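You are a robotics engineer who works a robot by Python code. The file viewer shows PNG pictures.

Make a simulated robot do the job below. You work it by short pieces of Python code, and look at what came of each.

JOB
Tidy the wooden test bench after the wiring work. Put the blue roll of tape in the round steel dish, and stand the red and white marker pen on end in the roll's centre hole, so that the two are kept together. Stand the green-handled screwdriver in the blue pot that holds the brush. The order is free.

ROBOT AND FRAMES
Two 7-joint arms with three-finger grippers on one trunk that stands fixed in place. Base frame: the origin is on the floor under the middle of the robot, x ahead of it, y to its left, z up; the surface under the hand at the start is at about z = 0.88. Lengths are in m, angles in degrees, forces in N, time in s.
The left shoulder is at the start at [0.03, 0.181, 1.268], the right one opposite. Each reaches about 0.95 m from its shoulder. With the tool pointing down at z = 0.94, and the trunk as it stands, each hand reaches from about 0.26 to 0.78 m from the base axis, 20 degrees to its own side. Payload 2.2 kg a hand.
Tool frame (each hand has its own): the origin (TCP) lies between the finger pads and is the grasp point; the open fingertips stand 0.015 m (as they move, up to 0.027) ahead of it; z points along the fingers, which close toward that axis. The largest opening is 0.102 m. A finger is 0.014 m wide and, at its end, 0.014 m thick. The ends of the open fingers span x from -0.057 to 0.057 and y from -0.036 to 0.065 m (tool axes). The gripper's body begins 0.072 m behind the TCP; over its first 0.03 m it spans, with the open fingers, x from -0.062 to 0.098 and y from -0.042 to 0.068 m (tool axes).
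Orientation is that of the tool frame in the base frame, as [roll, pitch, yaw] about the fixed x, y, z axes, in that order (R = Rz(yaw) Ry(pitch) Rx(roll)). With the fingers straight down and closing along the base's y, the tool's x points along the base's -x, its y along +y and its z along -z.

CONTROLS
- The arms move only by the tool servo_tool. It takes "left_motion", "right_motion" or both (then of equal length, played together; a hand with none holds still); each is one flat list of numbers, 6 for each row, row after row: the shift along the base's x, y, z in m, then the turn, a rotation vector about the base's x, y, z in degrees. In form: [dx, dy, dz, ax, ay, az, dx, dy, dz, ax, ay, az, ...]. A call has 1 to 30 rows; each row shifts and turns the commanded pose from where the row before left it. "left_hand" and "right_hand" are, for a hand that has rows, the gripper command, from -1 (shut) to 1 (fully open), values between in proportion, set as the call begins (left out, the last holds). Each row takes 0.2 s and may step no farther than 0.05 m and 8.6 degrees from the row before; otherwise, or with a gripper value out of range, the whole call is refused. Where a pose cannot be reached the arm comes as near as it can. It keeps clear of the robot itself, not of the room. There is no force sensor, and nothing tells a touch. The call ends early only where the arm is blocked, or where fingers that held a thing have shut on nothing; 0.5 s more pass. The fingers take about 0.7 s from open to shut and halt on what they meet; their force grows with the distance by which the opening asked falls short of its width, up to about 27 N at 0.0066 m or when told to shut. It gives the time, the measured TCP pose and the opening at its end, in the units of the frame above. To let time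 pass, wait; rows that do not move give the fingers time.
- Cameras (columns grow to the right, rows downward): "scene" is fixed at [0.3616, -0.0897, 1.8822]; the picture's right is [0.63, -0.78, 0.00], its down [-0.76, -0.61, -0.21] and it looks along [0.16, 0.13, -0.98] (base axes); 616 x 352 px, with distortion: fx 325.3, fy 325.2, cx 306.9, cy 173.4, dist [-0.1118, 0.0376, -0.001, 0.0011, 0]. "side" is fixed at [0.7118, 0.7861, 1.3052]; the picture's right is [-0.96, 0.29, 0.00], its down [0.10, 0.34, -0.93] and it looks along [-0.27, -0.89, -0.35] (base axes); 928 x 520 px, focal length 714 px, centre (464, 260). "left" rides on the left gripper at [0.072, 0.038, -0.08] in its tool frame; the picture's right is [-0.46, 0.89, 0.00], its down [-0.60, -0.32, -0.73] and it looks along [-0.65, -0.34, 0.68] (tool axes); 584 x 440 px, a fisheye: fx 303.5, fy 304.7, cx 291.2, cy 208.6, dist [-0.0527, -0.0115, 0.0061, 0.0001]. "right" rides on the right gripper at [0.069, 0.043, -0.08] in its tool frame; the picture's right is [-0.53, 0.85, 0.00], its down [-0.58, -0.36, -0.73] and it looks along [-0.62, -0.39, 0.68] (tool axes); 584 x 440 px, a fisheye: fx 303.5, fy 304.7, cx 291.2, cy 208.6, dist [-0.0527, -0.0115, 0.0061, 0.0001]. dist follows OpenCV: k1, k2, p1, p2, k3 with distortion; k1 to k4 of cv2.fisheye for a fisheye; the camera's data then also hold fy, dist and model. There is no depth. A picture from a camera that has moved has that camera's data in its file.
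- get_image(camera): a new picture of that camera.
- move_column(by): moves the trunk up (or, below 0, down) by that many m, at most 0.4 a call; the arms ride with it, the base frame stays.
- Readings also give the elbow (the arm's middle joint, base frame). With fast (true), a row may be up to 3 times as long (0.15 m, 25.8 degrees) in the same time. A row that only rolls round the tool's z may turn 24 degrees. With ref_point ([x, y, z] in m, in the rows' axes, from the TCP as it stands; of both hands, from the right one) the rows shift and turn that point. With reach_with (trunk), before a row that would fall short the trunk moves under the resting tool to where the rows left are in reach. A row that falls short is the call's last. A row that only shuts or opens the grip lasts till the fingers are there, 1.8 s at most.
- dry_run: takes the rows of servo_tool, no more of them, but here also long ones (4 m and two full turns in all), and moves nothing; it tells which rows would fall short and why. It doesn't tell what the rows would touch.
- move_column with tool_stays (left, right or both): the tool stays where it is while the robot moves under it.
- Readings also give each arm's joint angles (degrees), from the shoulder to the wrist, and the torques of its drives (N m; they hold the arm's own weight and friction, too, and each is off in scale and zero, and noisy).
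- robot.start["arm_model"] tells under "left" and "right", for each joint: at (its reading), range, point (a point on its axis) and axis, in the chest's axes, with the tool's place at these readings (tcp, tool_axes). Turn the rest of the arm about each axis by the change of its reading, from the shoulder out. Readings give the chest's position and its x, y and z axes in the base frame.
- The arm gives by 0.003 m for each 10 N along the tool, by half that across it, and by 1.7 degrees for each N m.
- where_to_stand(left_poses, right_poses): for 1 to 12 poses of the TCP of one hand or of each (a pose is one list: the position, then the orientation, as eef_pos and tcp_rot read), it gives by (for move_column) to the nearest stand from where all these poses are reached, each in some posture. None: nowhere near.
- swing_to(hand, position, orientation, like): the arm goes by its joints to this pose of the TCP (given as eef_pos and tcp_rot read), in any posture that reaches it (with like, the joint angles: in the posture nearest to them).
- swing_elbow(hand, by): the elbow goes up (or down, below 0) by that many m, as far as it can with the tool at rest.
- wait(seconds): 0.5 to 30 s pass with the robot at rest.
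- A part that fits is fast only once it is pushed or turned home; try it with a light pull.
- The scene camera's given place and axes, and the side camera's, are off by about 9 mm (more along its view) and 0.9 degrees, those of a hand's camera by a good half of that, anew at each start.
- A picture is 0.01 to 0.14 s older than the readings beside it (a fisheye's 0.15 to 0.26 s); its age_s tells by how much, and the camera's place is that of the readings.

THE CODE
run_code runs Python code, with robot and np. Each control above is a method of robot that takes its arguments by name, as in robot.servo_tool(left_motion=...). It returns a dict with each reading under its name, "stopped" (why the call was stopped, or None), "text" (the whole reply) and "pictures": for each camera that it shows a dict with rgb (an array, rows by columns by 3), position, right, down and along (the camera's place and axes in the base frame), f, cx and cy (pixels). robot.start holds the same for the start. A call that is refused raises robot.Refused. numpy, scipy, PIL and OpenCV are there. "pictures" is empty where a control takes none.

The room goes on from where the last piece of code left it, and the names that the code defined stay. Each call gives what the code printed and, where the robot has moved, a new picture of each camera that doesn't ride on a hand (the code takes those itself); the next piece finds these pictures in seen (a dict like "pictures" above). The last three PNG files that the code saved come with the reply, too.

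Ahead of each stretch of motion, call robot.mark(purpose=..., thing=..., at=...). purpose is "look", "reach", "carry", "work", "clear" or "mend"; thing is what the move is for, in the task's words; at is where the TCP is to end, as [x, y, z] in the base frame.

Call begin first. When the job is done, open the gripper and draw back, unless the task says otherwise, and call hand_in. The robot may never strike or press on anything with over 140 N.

Request:
begin()

```text
The code runs in /workdir/runs/start0.
time: 0.0
left_eef_pos: [0.465, 0.2395, 1.1713]
left_tcp_rot: [179.9, -0.1, -180.0]
left_gripper_width: 0.1001
left_joint angles: [1.1, 12.4, 9.4, 108.8, -25.8, 51.9, 15.5]
left_joint torques: [-5.32, -14.96, -11.36, -4.75, 0.12, 0.01, -0.21]
left_elbow: [0.1735, 0.3037, 1.5877]
right_eef_pos: [0.5068, -0.2404, 1.1719]
right_tcp_rot: [-180.0, -0.1, 180.0]
right_gripper_width: 0.0996
right_joint angles: [1.3, 8.9, 26.4, 89.7, -24.2, 56.8, 12.4]
right_joint torques: [-7.46, -18.84, -19.85, -7.38, 0.25, 0.11, 0.04]
right_elbow: [0.1947, -0.2932, 1.5642]
trunk travel left (down, up): [-0.352, 0.188]
chest position: [0.0043, -0.0004, 1.2671]
chest axes: [[1.0, 0.0004, -0.0028], [-0.0004, 1.0, 0.0], [0.0028, 0.0, 1.0]]
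at 0 s; pictures: scene, side
```

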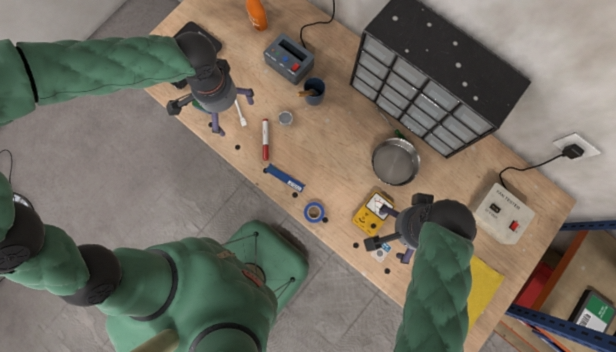

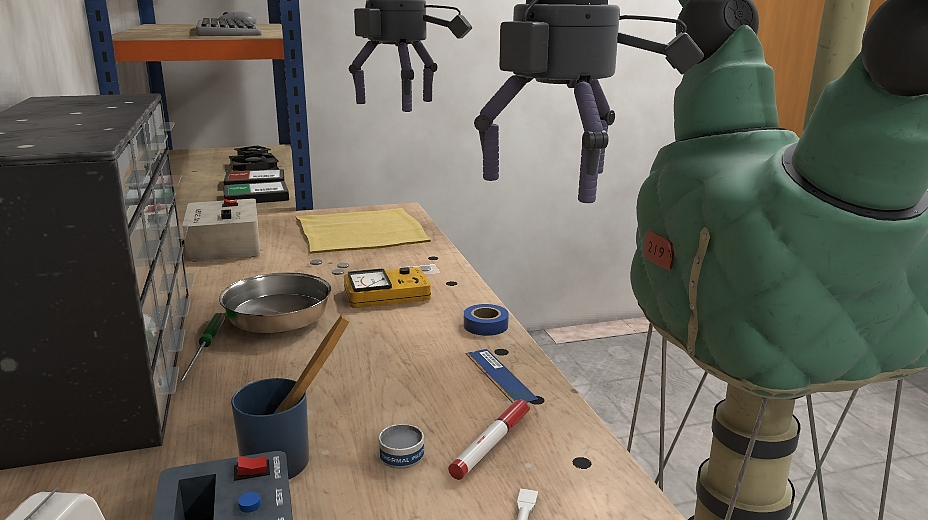

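```python
import cv2, os, json
from PIL import Image
print(os.getcwd())
s=robot.start
print(s.keys())
print(s['arm_model'])
for k,v in s['pictures'].items():
    print(k,{a:b for a,b in v.items() if a!='rgb'})
P0={}
for c in ['scene','side','left','right']:
    r=robot.get_image(camera=c)
    P0[c]=r['pictures'][c]
    print(c,{a:b for a,b in P0[c].items() if a!='rgb'})
def save(p,name,sc=2,box=None):
    im=p['rgb'] if isinstance(p,dict) else p
    im=np.asarray(im)
    if box: im=im[box[1]:box[3],box[0]:box[2]]
    im=cv2.resize(im,None,fx=sc,fy=sc,interpolation=cv2.INTER_CUBIC)
    Image.fromarray(im).save(name)
save(P0['scene'],'scene0.png',3)
save(P0['left'],'left0.png',2)
save(P0['right'],'right0.png',2)
```

```text
/workdir/runs/start0
dict_keys(['stopped', 'text', 'time', 'left_eef_pos', 'left_tcp_rot', 'left_gripper_width', 'left_joint angles', 'left_joint torques', 'left_elbow', 'right_eef_pos', 'right_tcp_rot', 'right_gripper_width', 'right_joint angles', 'right_joint torques', 'right_elbow', 'trunk travel left (down, up)', 'chest position', 'chest axes', 'pictures', 'arm_model'])
{'left': {'at': [1.07, 12.41, 9.38, 108.8, -25.83, 51.87, 15.49], 'range': [[-129.0, 129.0], [-84.0, 118.0], [-26.0, 95.0], [2.0, 147.0], [-164.0, 164.0], [-115.0, 115.0], [-172.0, 172.0]], 'point': [[0.0269, 0.1238, -0.1559], [0.0264, 0.1812, 0.0014], [0.0662, 0.2446, 0.173], [0.1705, 0.3012, 0.3227], [0.2793, 0.2883, 0.2818], [0.4582, 0.239, 0.1375], [0.4585, 0.239, 0.0675]], 'axis': [[-0.0026, 0.3429, 0.9394], [-0.0176, 0.9392, -0.3429], [-0.0176, 0.9392, -0.3429], [-0.0176, 0.9392, -0.3429], [-0.761, 0.2098, 0.6139], [0.2667, 0.9638, 0.0011], [-0.0046, 0.0001, 1.0]], 'slides': [False, False, False, False, False, False, False], 'tcp': [0.4592, 0.239, -0.091], 'tool_axes': [[-1.0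, -0.0004, -0.0046], [-0.0004, 1.0, -0.0001], [0.0046, -0.0001, -1.0]]}, 'right': {'at': [1.27, 8.95, 26.35, 89.74, -24.17, 56.83, 12.38], 'range': [[-129.0, 129.0], [-84.0, 118.0], [-26.0, 95.0], [2.0, 147.0], [-164.0, 164.0], [-115.0, 115.0], [-172.0, 172.0]], 'point': [[0.0269, -0.1238, -0.1559], [0.0264, -0.1813, 0.0014], [0.055, -0.2453, 0.175], [0.1939, -0.293, 0.2972], [0.3063, -0.2843, 0.2662], [0.499, -0.242, 0.1386], [0.4994, -0.242, 0.0686]], 'axis': [[0.0026, 0.3429, -0.9394], [0.0212, 0.9391, 0.3429], [0.0212, 0.9391, 0.3429], [0.0212, 0.9391, 0.3429], [0.82, 0.1798, -0.5433], [-0.2148, 0.9767, -0.0009], [0.0046, 0.0001, -1.0]], 'slides': [False, False, False, False, False, False, False], 'tcp': [0.5001, -0.242, -0.09], 'tool_axes': [[-1.0, -0.0004, -0.0046], [-0.0004, 1.0, 0.0001], [0.0046, 0.0001, -1.0]]}}
scene {'position': array([ 0.3616, -0.0897,  1.8822]), 'right': array([ 0.6274, -0.7787,  0.    ]), 'down': array([-0.7621, -0.614 , -0.2053]), 'along': array([ 0.1599,  0.1288, -0.9787]), 'f': 325.3, 'cx': 306.9, 'cy': 173.4, 'fy': 325.2, 'dist': array([-0.1118,  0.0376, -0.001 ,  0.0011,  0.    ]), 'model': 'radial', 'age_s': 0.098}
right {'position': array([ 0.438 , -0.1988,  1.2523]), 'right': array([5.340e-01, 8.455e-01, 3.000e-04]), 'down': array([ 0.5767, -0.3645,  0.7312]), 'along': array([ 0.6183, -0.3902, -0.6822]), 'f': 303.5, 'cx': 291.2, 'cy': 208.6, 'fy': 304.7, 'dist': array([-0.0527, -0.0115,  0.0061,  0.0001]), 'model': 'fisheye', 'age_s': 0.215}
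left {'position': array([0.3938, 0.2754, 1.251 ]), 'right': array([ 4.647e-01,  8.854e-01, -8.000e-04]), 'down': array([ 0.6046, -0.3166,  0.731 ]), 'along': array([ 0.6469, -0.3402, -0.6824]), 'f': 303.5, 'cx': 291.2, 'cy': 208.6, 'fy': 304.7, 'dist': array([-0.0527, -0.0115,  0.0061,  0.0001]), 'model': 'fisheye', 'age_s': 0.236}
side {'position': array([0.7118, 0.7861, 1.3052]), 'right': array([-0.9566,  0.2914,  0.    ]), 'down': array([ 0.1035,  0.3396, -0.9349]), 'along': array([-0.2724, -0.8943, -0.355 ]), 'f': 714.3, 'cx': 464.0, 'cy': 260.0, 'age_s': 0.084}
scene {'position': array([ 0.3616, -0.0897,  1.8822]), 'right': array([ 0.6274, -0.7787,  0.    ]), 'down': array([-0.7621, -0.614 , -0.2053]), 'along': array([ 0.1599,  0.1288, -0.9787]), 'f': 325.3, 'cx': 306.9, 'cy': 173.4, 'fy': 325.2, 'dist': array([-0.1118,  0.0376, -0.001 ,  0.0011,  0.    ]), 'model': 'radial', 'age_s': 0.098}
side {'position': array([0.7118, 0.7861, 1.3052]), 'right': array([-0.9566,  0.2914,  0.    ]), 'down': array([ 0.1035,  0.3396, -0.9349]), 'along': array([-0.2724, -0.8943, -0.355 ]), 'f': 714.3, 'cx': 464.0, 'cy': 260.0, 'age_s': 0.084}
left {'position': array([0.3938, 0.2754, 1.251 ]), 'right': array([ 4.647e-01,  8.854e-01, -8.000e-04]), 'down': array([ 0.6046, -0.3166,  0.731 ]), 'along': array([ 0.6469, -0.3402, -0.6824]), 'f': 303.5, 'cx': 291.2, 'cy': 208.6, 'fy': 304.7, 'dist': array([-0.0527, -0.0115,  0.0061,  0.0001]), 'model': 'fisheye', 'age_s': 0.236}
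right {'position': array([ 0.438 , -0.1988,  1.2523]), 'right': array([5.340e-01, 8.455e-01, 3.000e-04]), 'down': array([ 0.5767, -0.3645,  0.7312]), 'along': array([ 0.6183, -0.3902, -0.6822]), 'f': 303.5, 'cx': 291.2, 'cy': 208.6, 'fy': 304.7, 'dist': array([-0.0527, -0.0115,  0.0061,  0.0001]), 'model': 'fisheye', 'age_s': 0.215}
at 0 s; pictures: scene0.png, left0.png, right0.png
```

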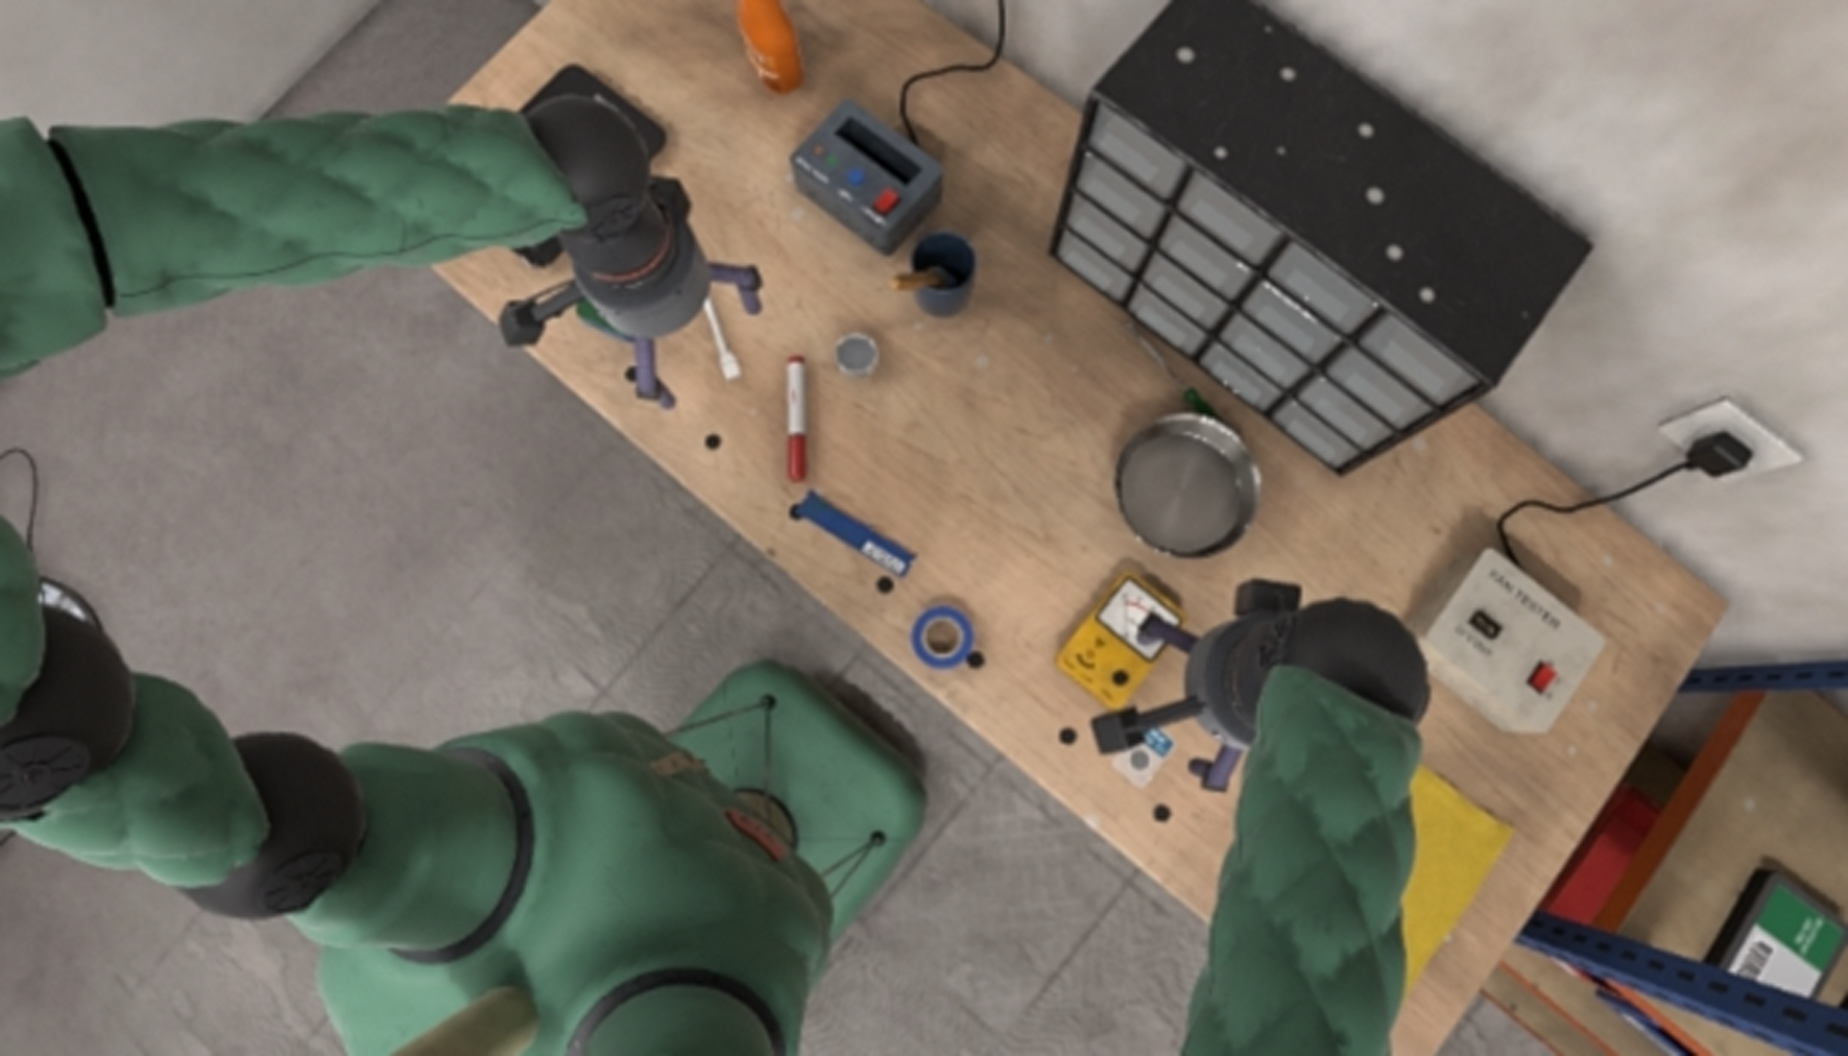

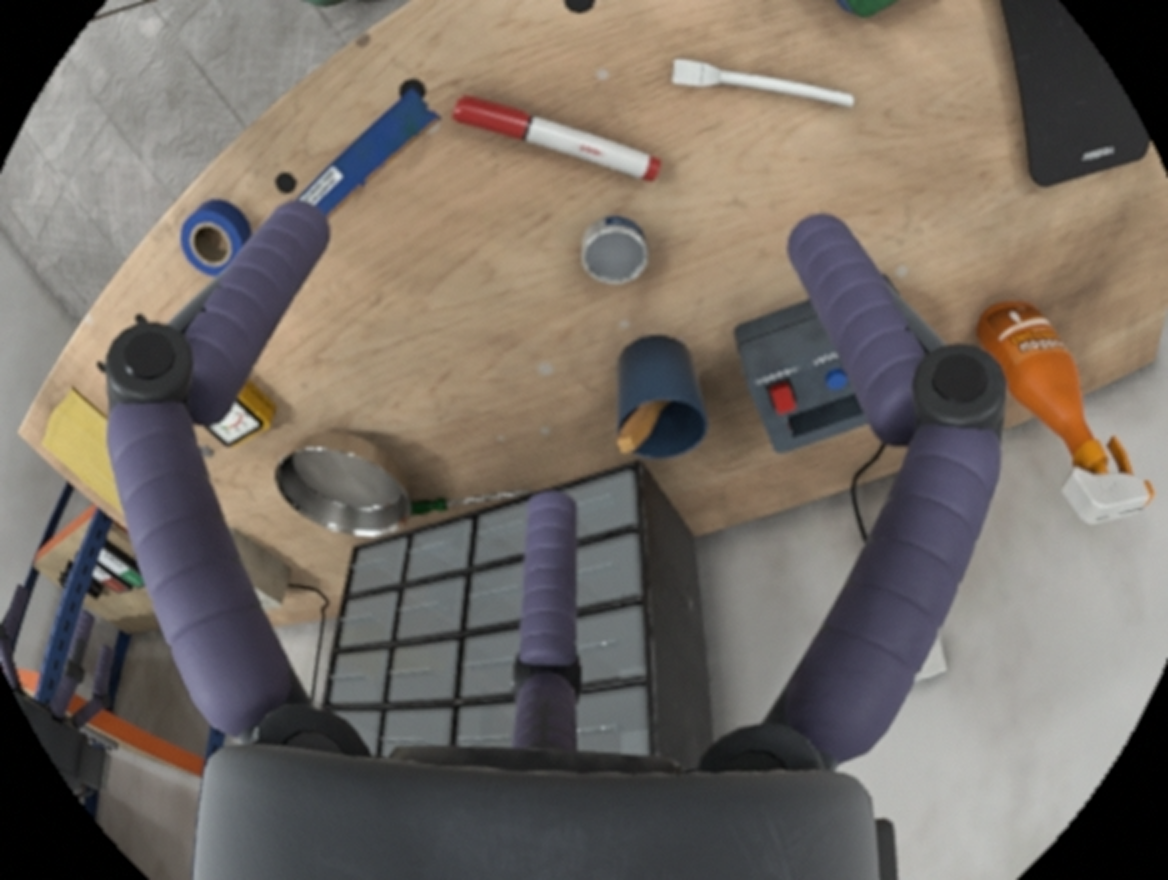

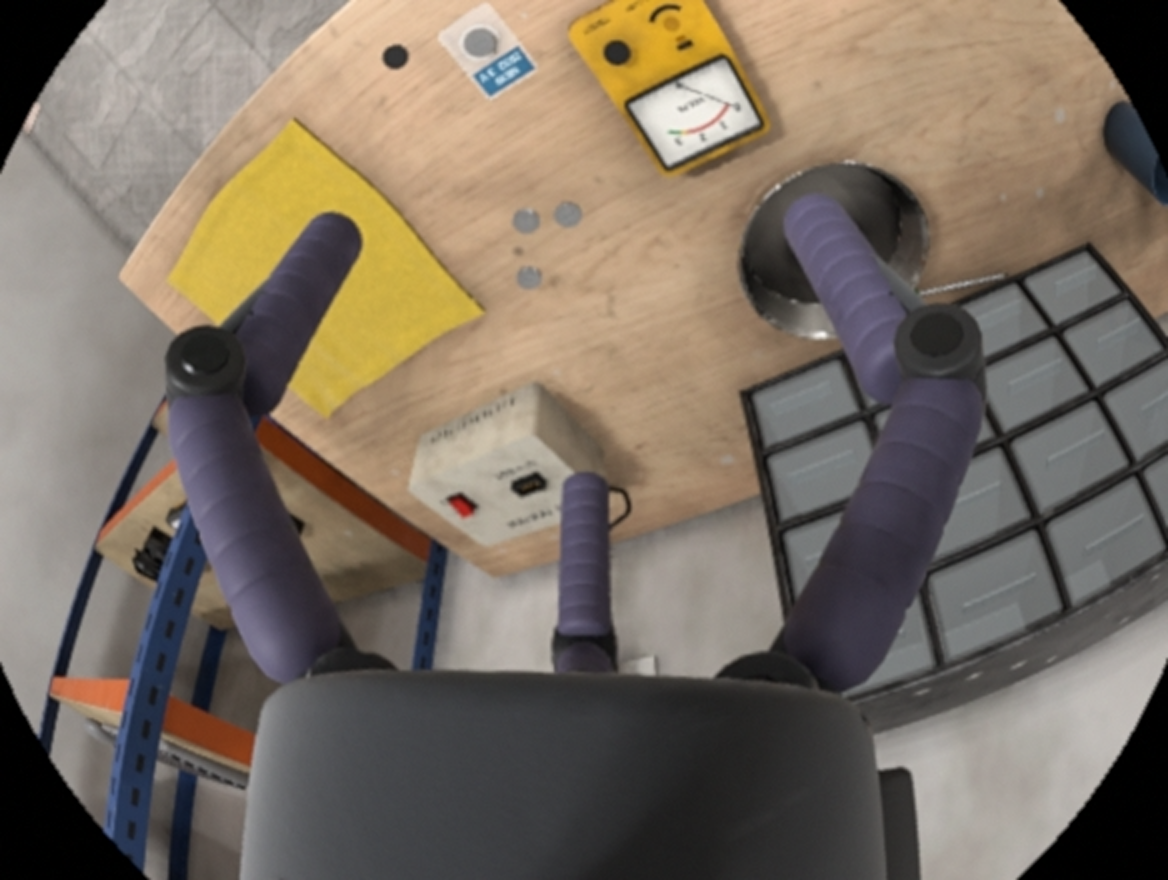

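```python
save(P0['side'],'side0a.png',4,(130,220,430,500))
save(P0['side'],'side0b.png',4,(350,260,650,520))
save(P0['scene'],'scene0a.png',8,(330,80,470,210))
```

```text
at 0 s; pictures: side0a.png, side0b.png, scene0a.png
```

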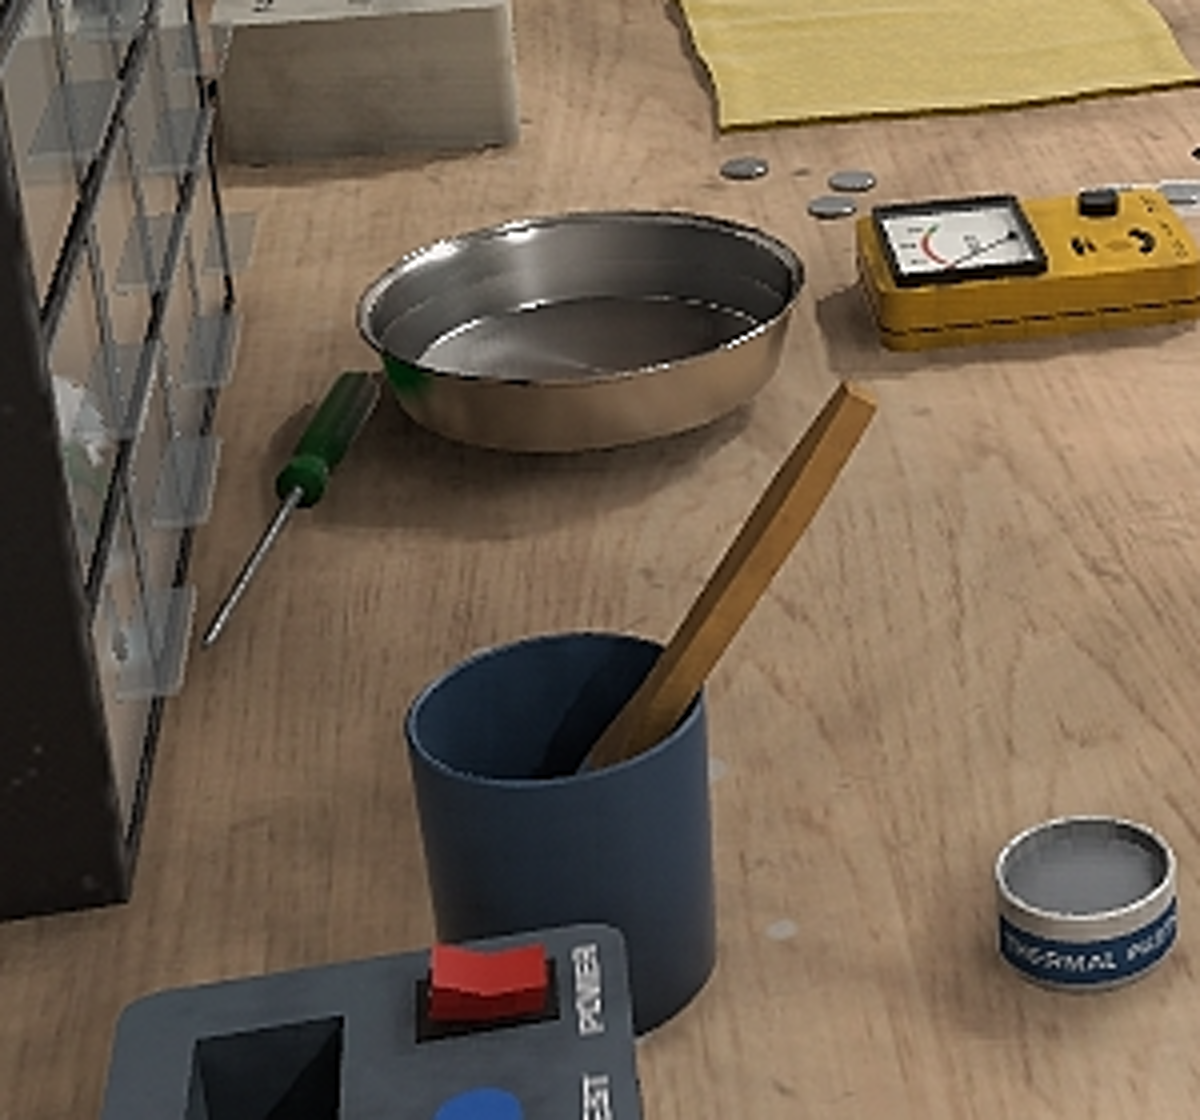

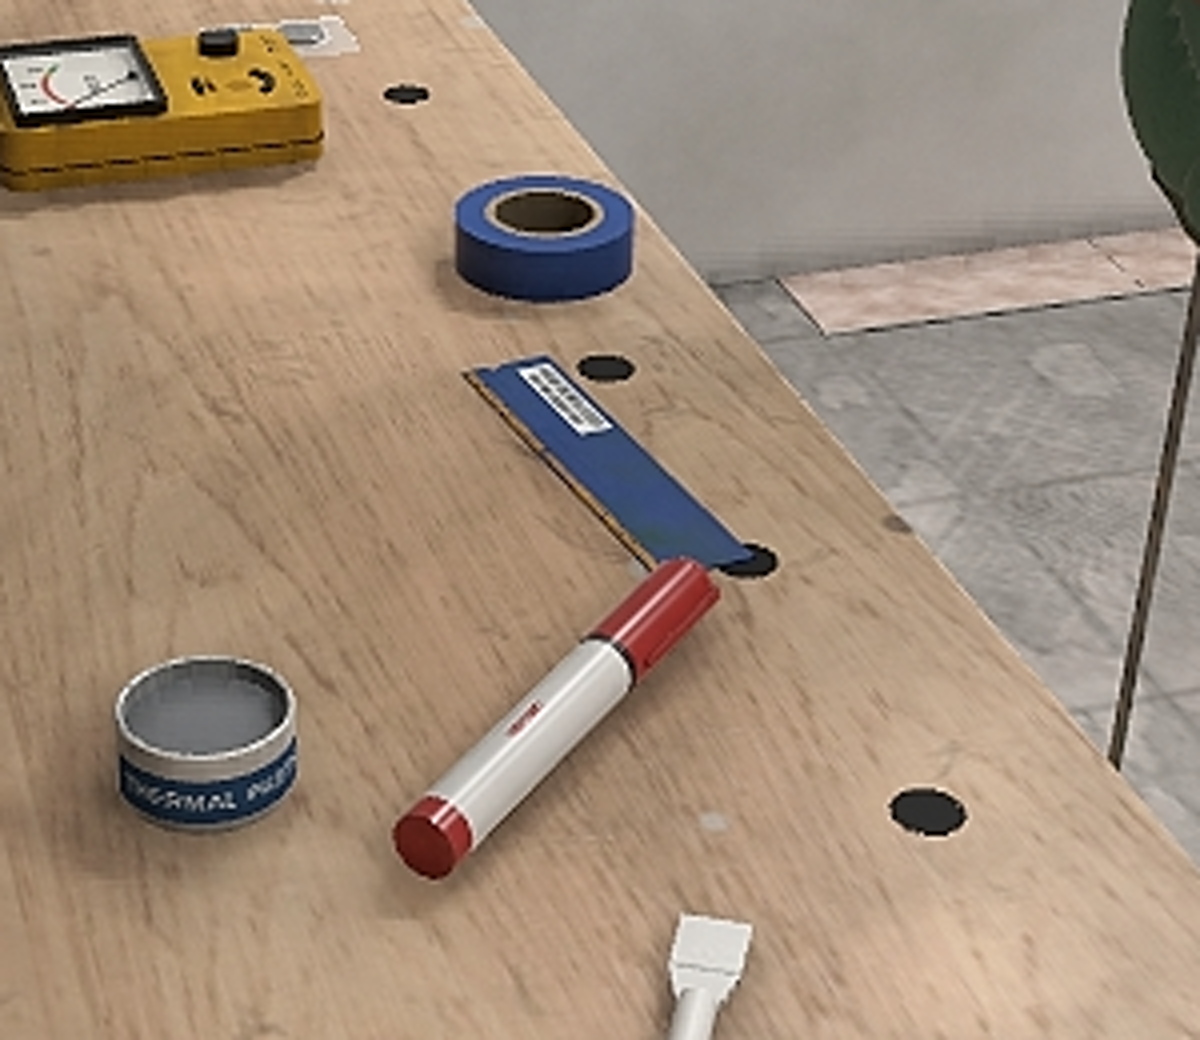

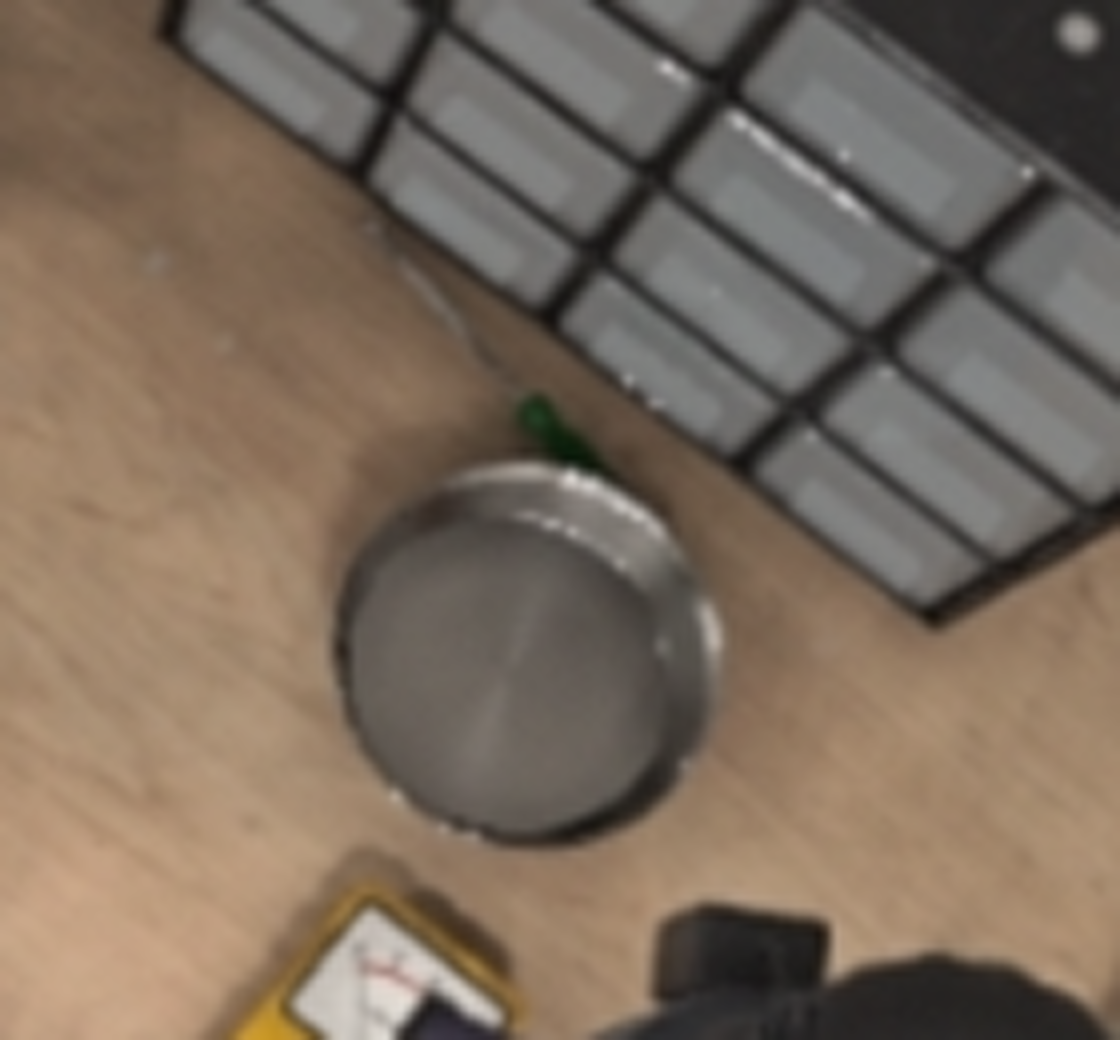

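```python
from scipy.spatial.transform import Rotation as Rot
from scipy.optimize import least_squares
np.set_printoptions(precision=4,suppress=True,linewidth=150)
def camR(p):
    M=np.stack([p['right'],p['down'],p['along']],1).astype(float)
    u,_,vt=np.linalg.svd(M); return u@vt
def proj(p,X):
    X=np.atleast_2d(np.array(X,float)); Xc=(X-p['position'])@camR(p)
    f=p['f'];fy=p.get('fy',f);m=p.get('model')
    if m=='fisheye':
        k=p['dist'];r=np.hypot(Xc[:,0],Xc[:,1])+1e-12;th=np.arctan2(r,Xc[:,2])
        td=th*(1+k[0]*th**2+k[1]*th**4+k[2]*th**6+k[3]*th**8)
        x=Xc[:,0]/r*td;y=Xc[:,1]/r*td
    else:
        x=Xc[:,0]/Xc[:,2];y=Xc[:,1]/Xc[:,2]
        if m=='radial':
            k1,k2,p1,p2,k3=p['dist'];r2=x*x+y*y;d=1+k1*r2+k2*r2**2+k3*r2**3
            x,y=x*d+2*p1*x*y+p2*(r2+2*x*x),y*d+p1*(r2+2*y*y)+2*p2*x*y
    return np.stack([f*x+p['cx'],fy*y+p['cy']],1)
def ray(p,uv):
    f=p['f'];fy=p.get('fy',f);m=p.get('model')
    x=(uv[0]-p['cx'])/f;y=(uv[1]-p['cy'])/fy
    if m=='fisheye':
        k=p['dist'];td=np.hypot(x,y)+1e-12;th=td
        for i in range(30): th=td/(1+k[0]*th**2+k[1]*th**4+k[2]*th**6+k[3]*th**8)
        d=np.array([x/td*np.sin(th),y/td*np.sin(th),np.cos(th)])
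    else:
        if m=='radial':
            k1,k2,p1,p2,k3=p['dist'];x0,y0=x,y
            for i in range(30):
                r2=x*x+y*y;dd=1+k1*r2+k2*r2**2+k3*r2**3
                x,y=(x0-2*p1*x*y-p2*(r2+2*x*x))/dd,(y0-p1*(r2+2*y*y)-2*p2*x*y)/dd
        d=np.array([x,y,1.]);d/=np.linalg.norm(d)
    return camR(p)@d
def onz(p,uv,z):
    d=ray(p,uv);return p['position']+d*(z-p['position'][2])/d[2]
def tri(obs):
    A=np.zeros((3,3));b=np.zeros(3)
    for p,uv in obs:
        d=ray(p,uv);M=np.eye(3)-np.outer(d,d);A+=M;b+=M@p['position']
    X=np.linalg.solve(A,b)
    r=least_squares(lambda X:np.concatenate([proj(p,X)[0]-uv for p,uv in obs]),X)
    return r.x,r.fun
def U(x,y,sc,x0=0,y0=0): return np.array([(x+.5)/sc-.5+x0,(y+.5)/sc-.5+y0])
def avgimg(c,n=4):
    ims=[];p=None
    for i in range(n):
        p=robot.get_image(camera=c)['pictures'][c];ims.append(np.asarray(p['rgb']).astype(float))
    p=dict(p);p['rgb']=np.clip(np.mean(ims,0)+.5,0,255).astype(np.uint8);return p
def ortho(p,z,xr,yr,res=0.0005):
    # picture: up = +x, left = +y
    xs=np.arange(xr[1],xr[0],-res);ys=np.arange(yr[1],yr[0],-res)
    Y,X=np.meshgrid(ys,xs);uv=proj(p,np.stack([X.ravel(),Y.ravel(),np.full(X.size,z)],1)).astype(np.float32)
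    return cv2.remap(np.asarray(p['rgb']),uv[:,0].reshape(X.shape),uv[:,1].reshape(X.shape),cv2.INTER_CUBIC)
save(P0['left'],'a.png',4,(70,0,370,290))
save(P0['right'],'b.png',4,(280,0,584,260))
save(P0['side'],'c.png',4,(230,180,530,340))
```

```text
at 0 s; pictures: a.png, b.png, c.png
```

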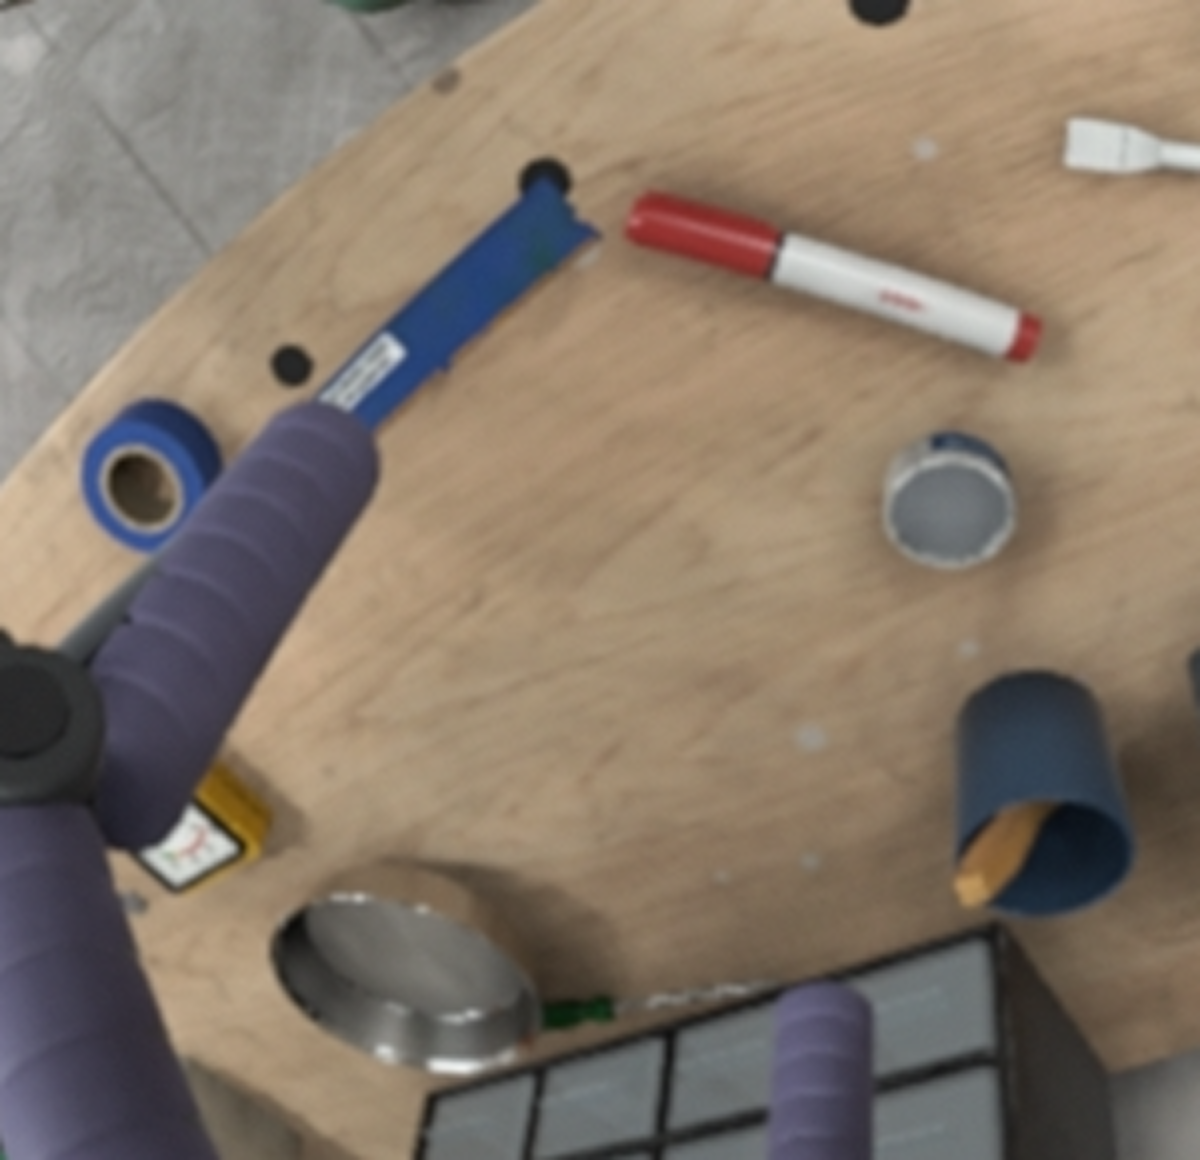

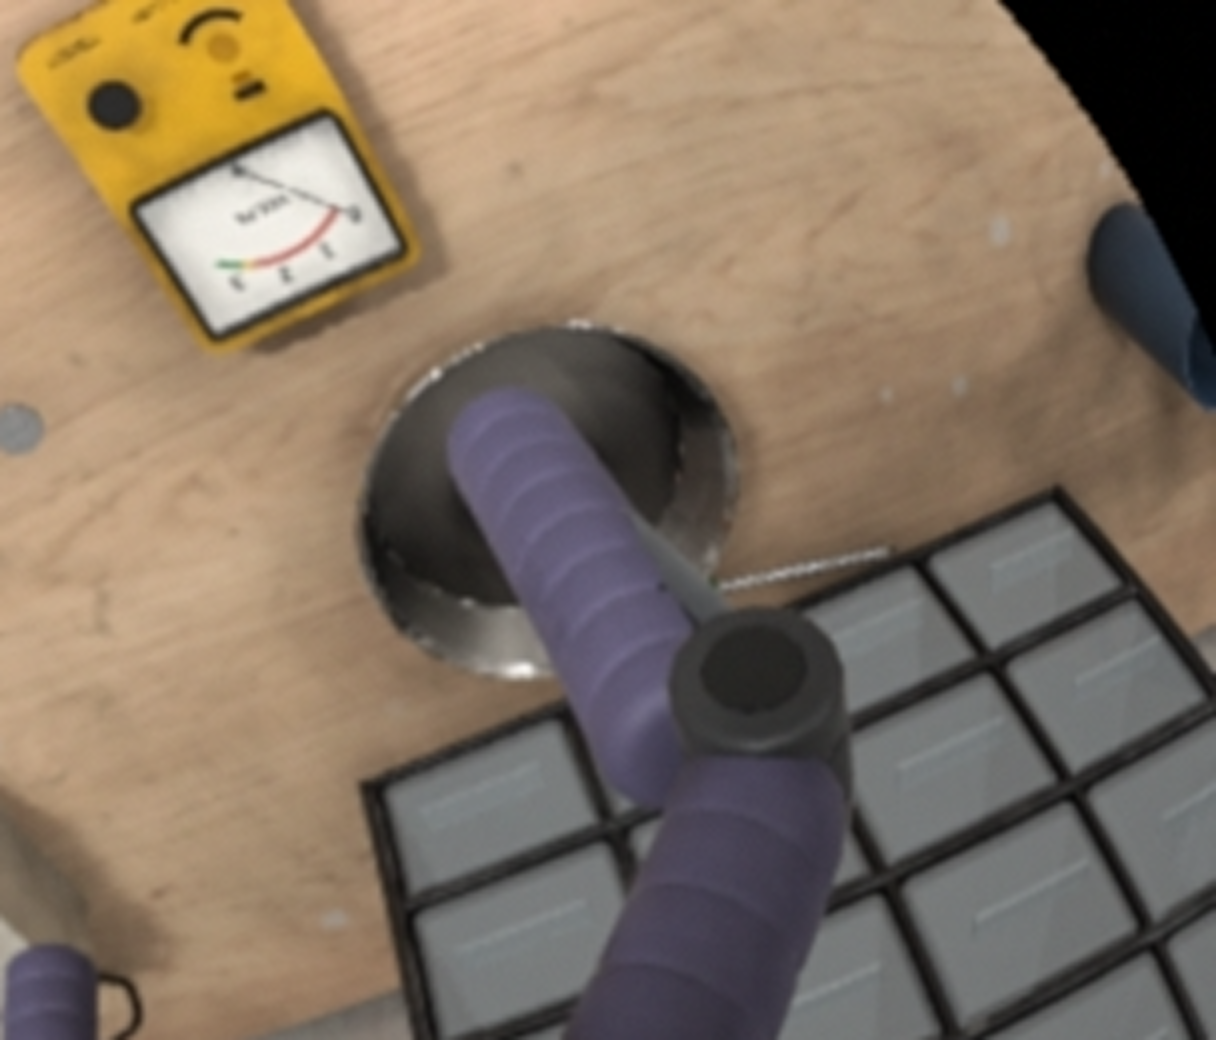

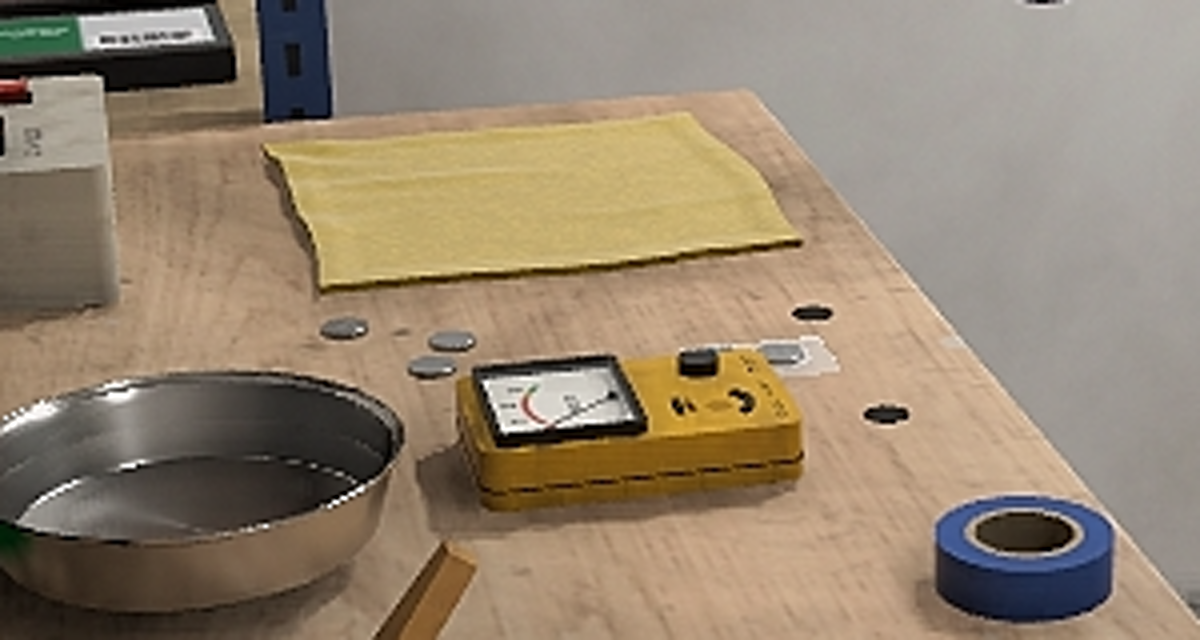

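```python
save(P0['side'],'a.png',4,(330,0,720,220))
save(P0['side'],'b.png',3,(0,70,300,480))
save(P0['scene'],'c.png',8,(150,50,340,190))
```

```text
at 0 s; pictures: a.png, b.png, c.png
```

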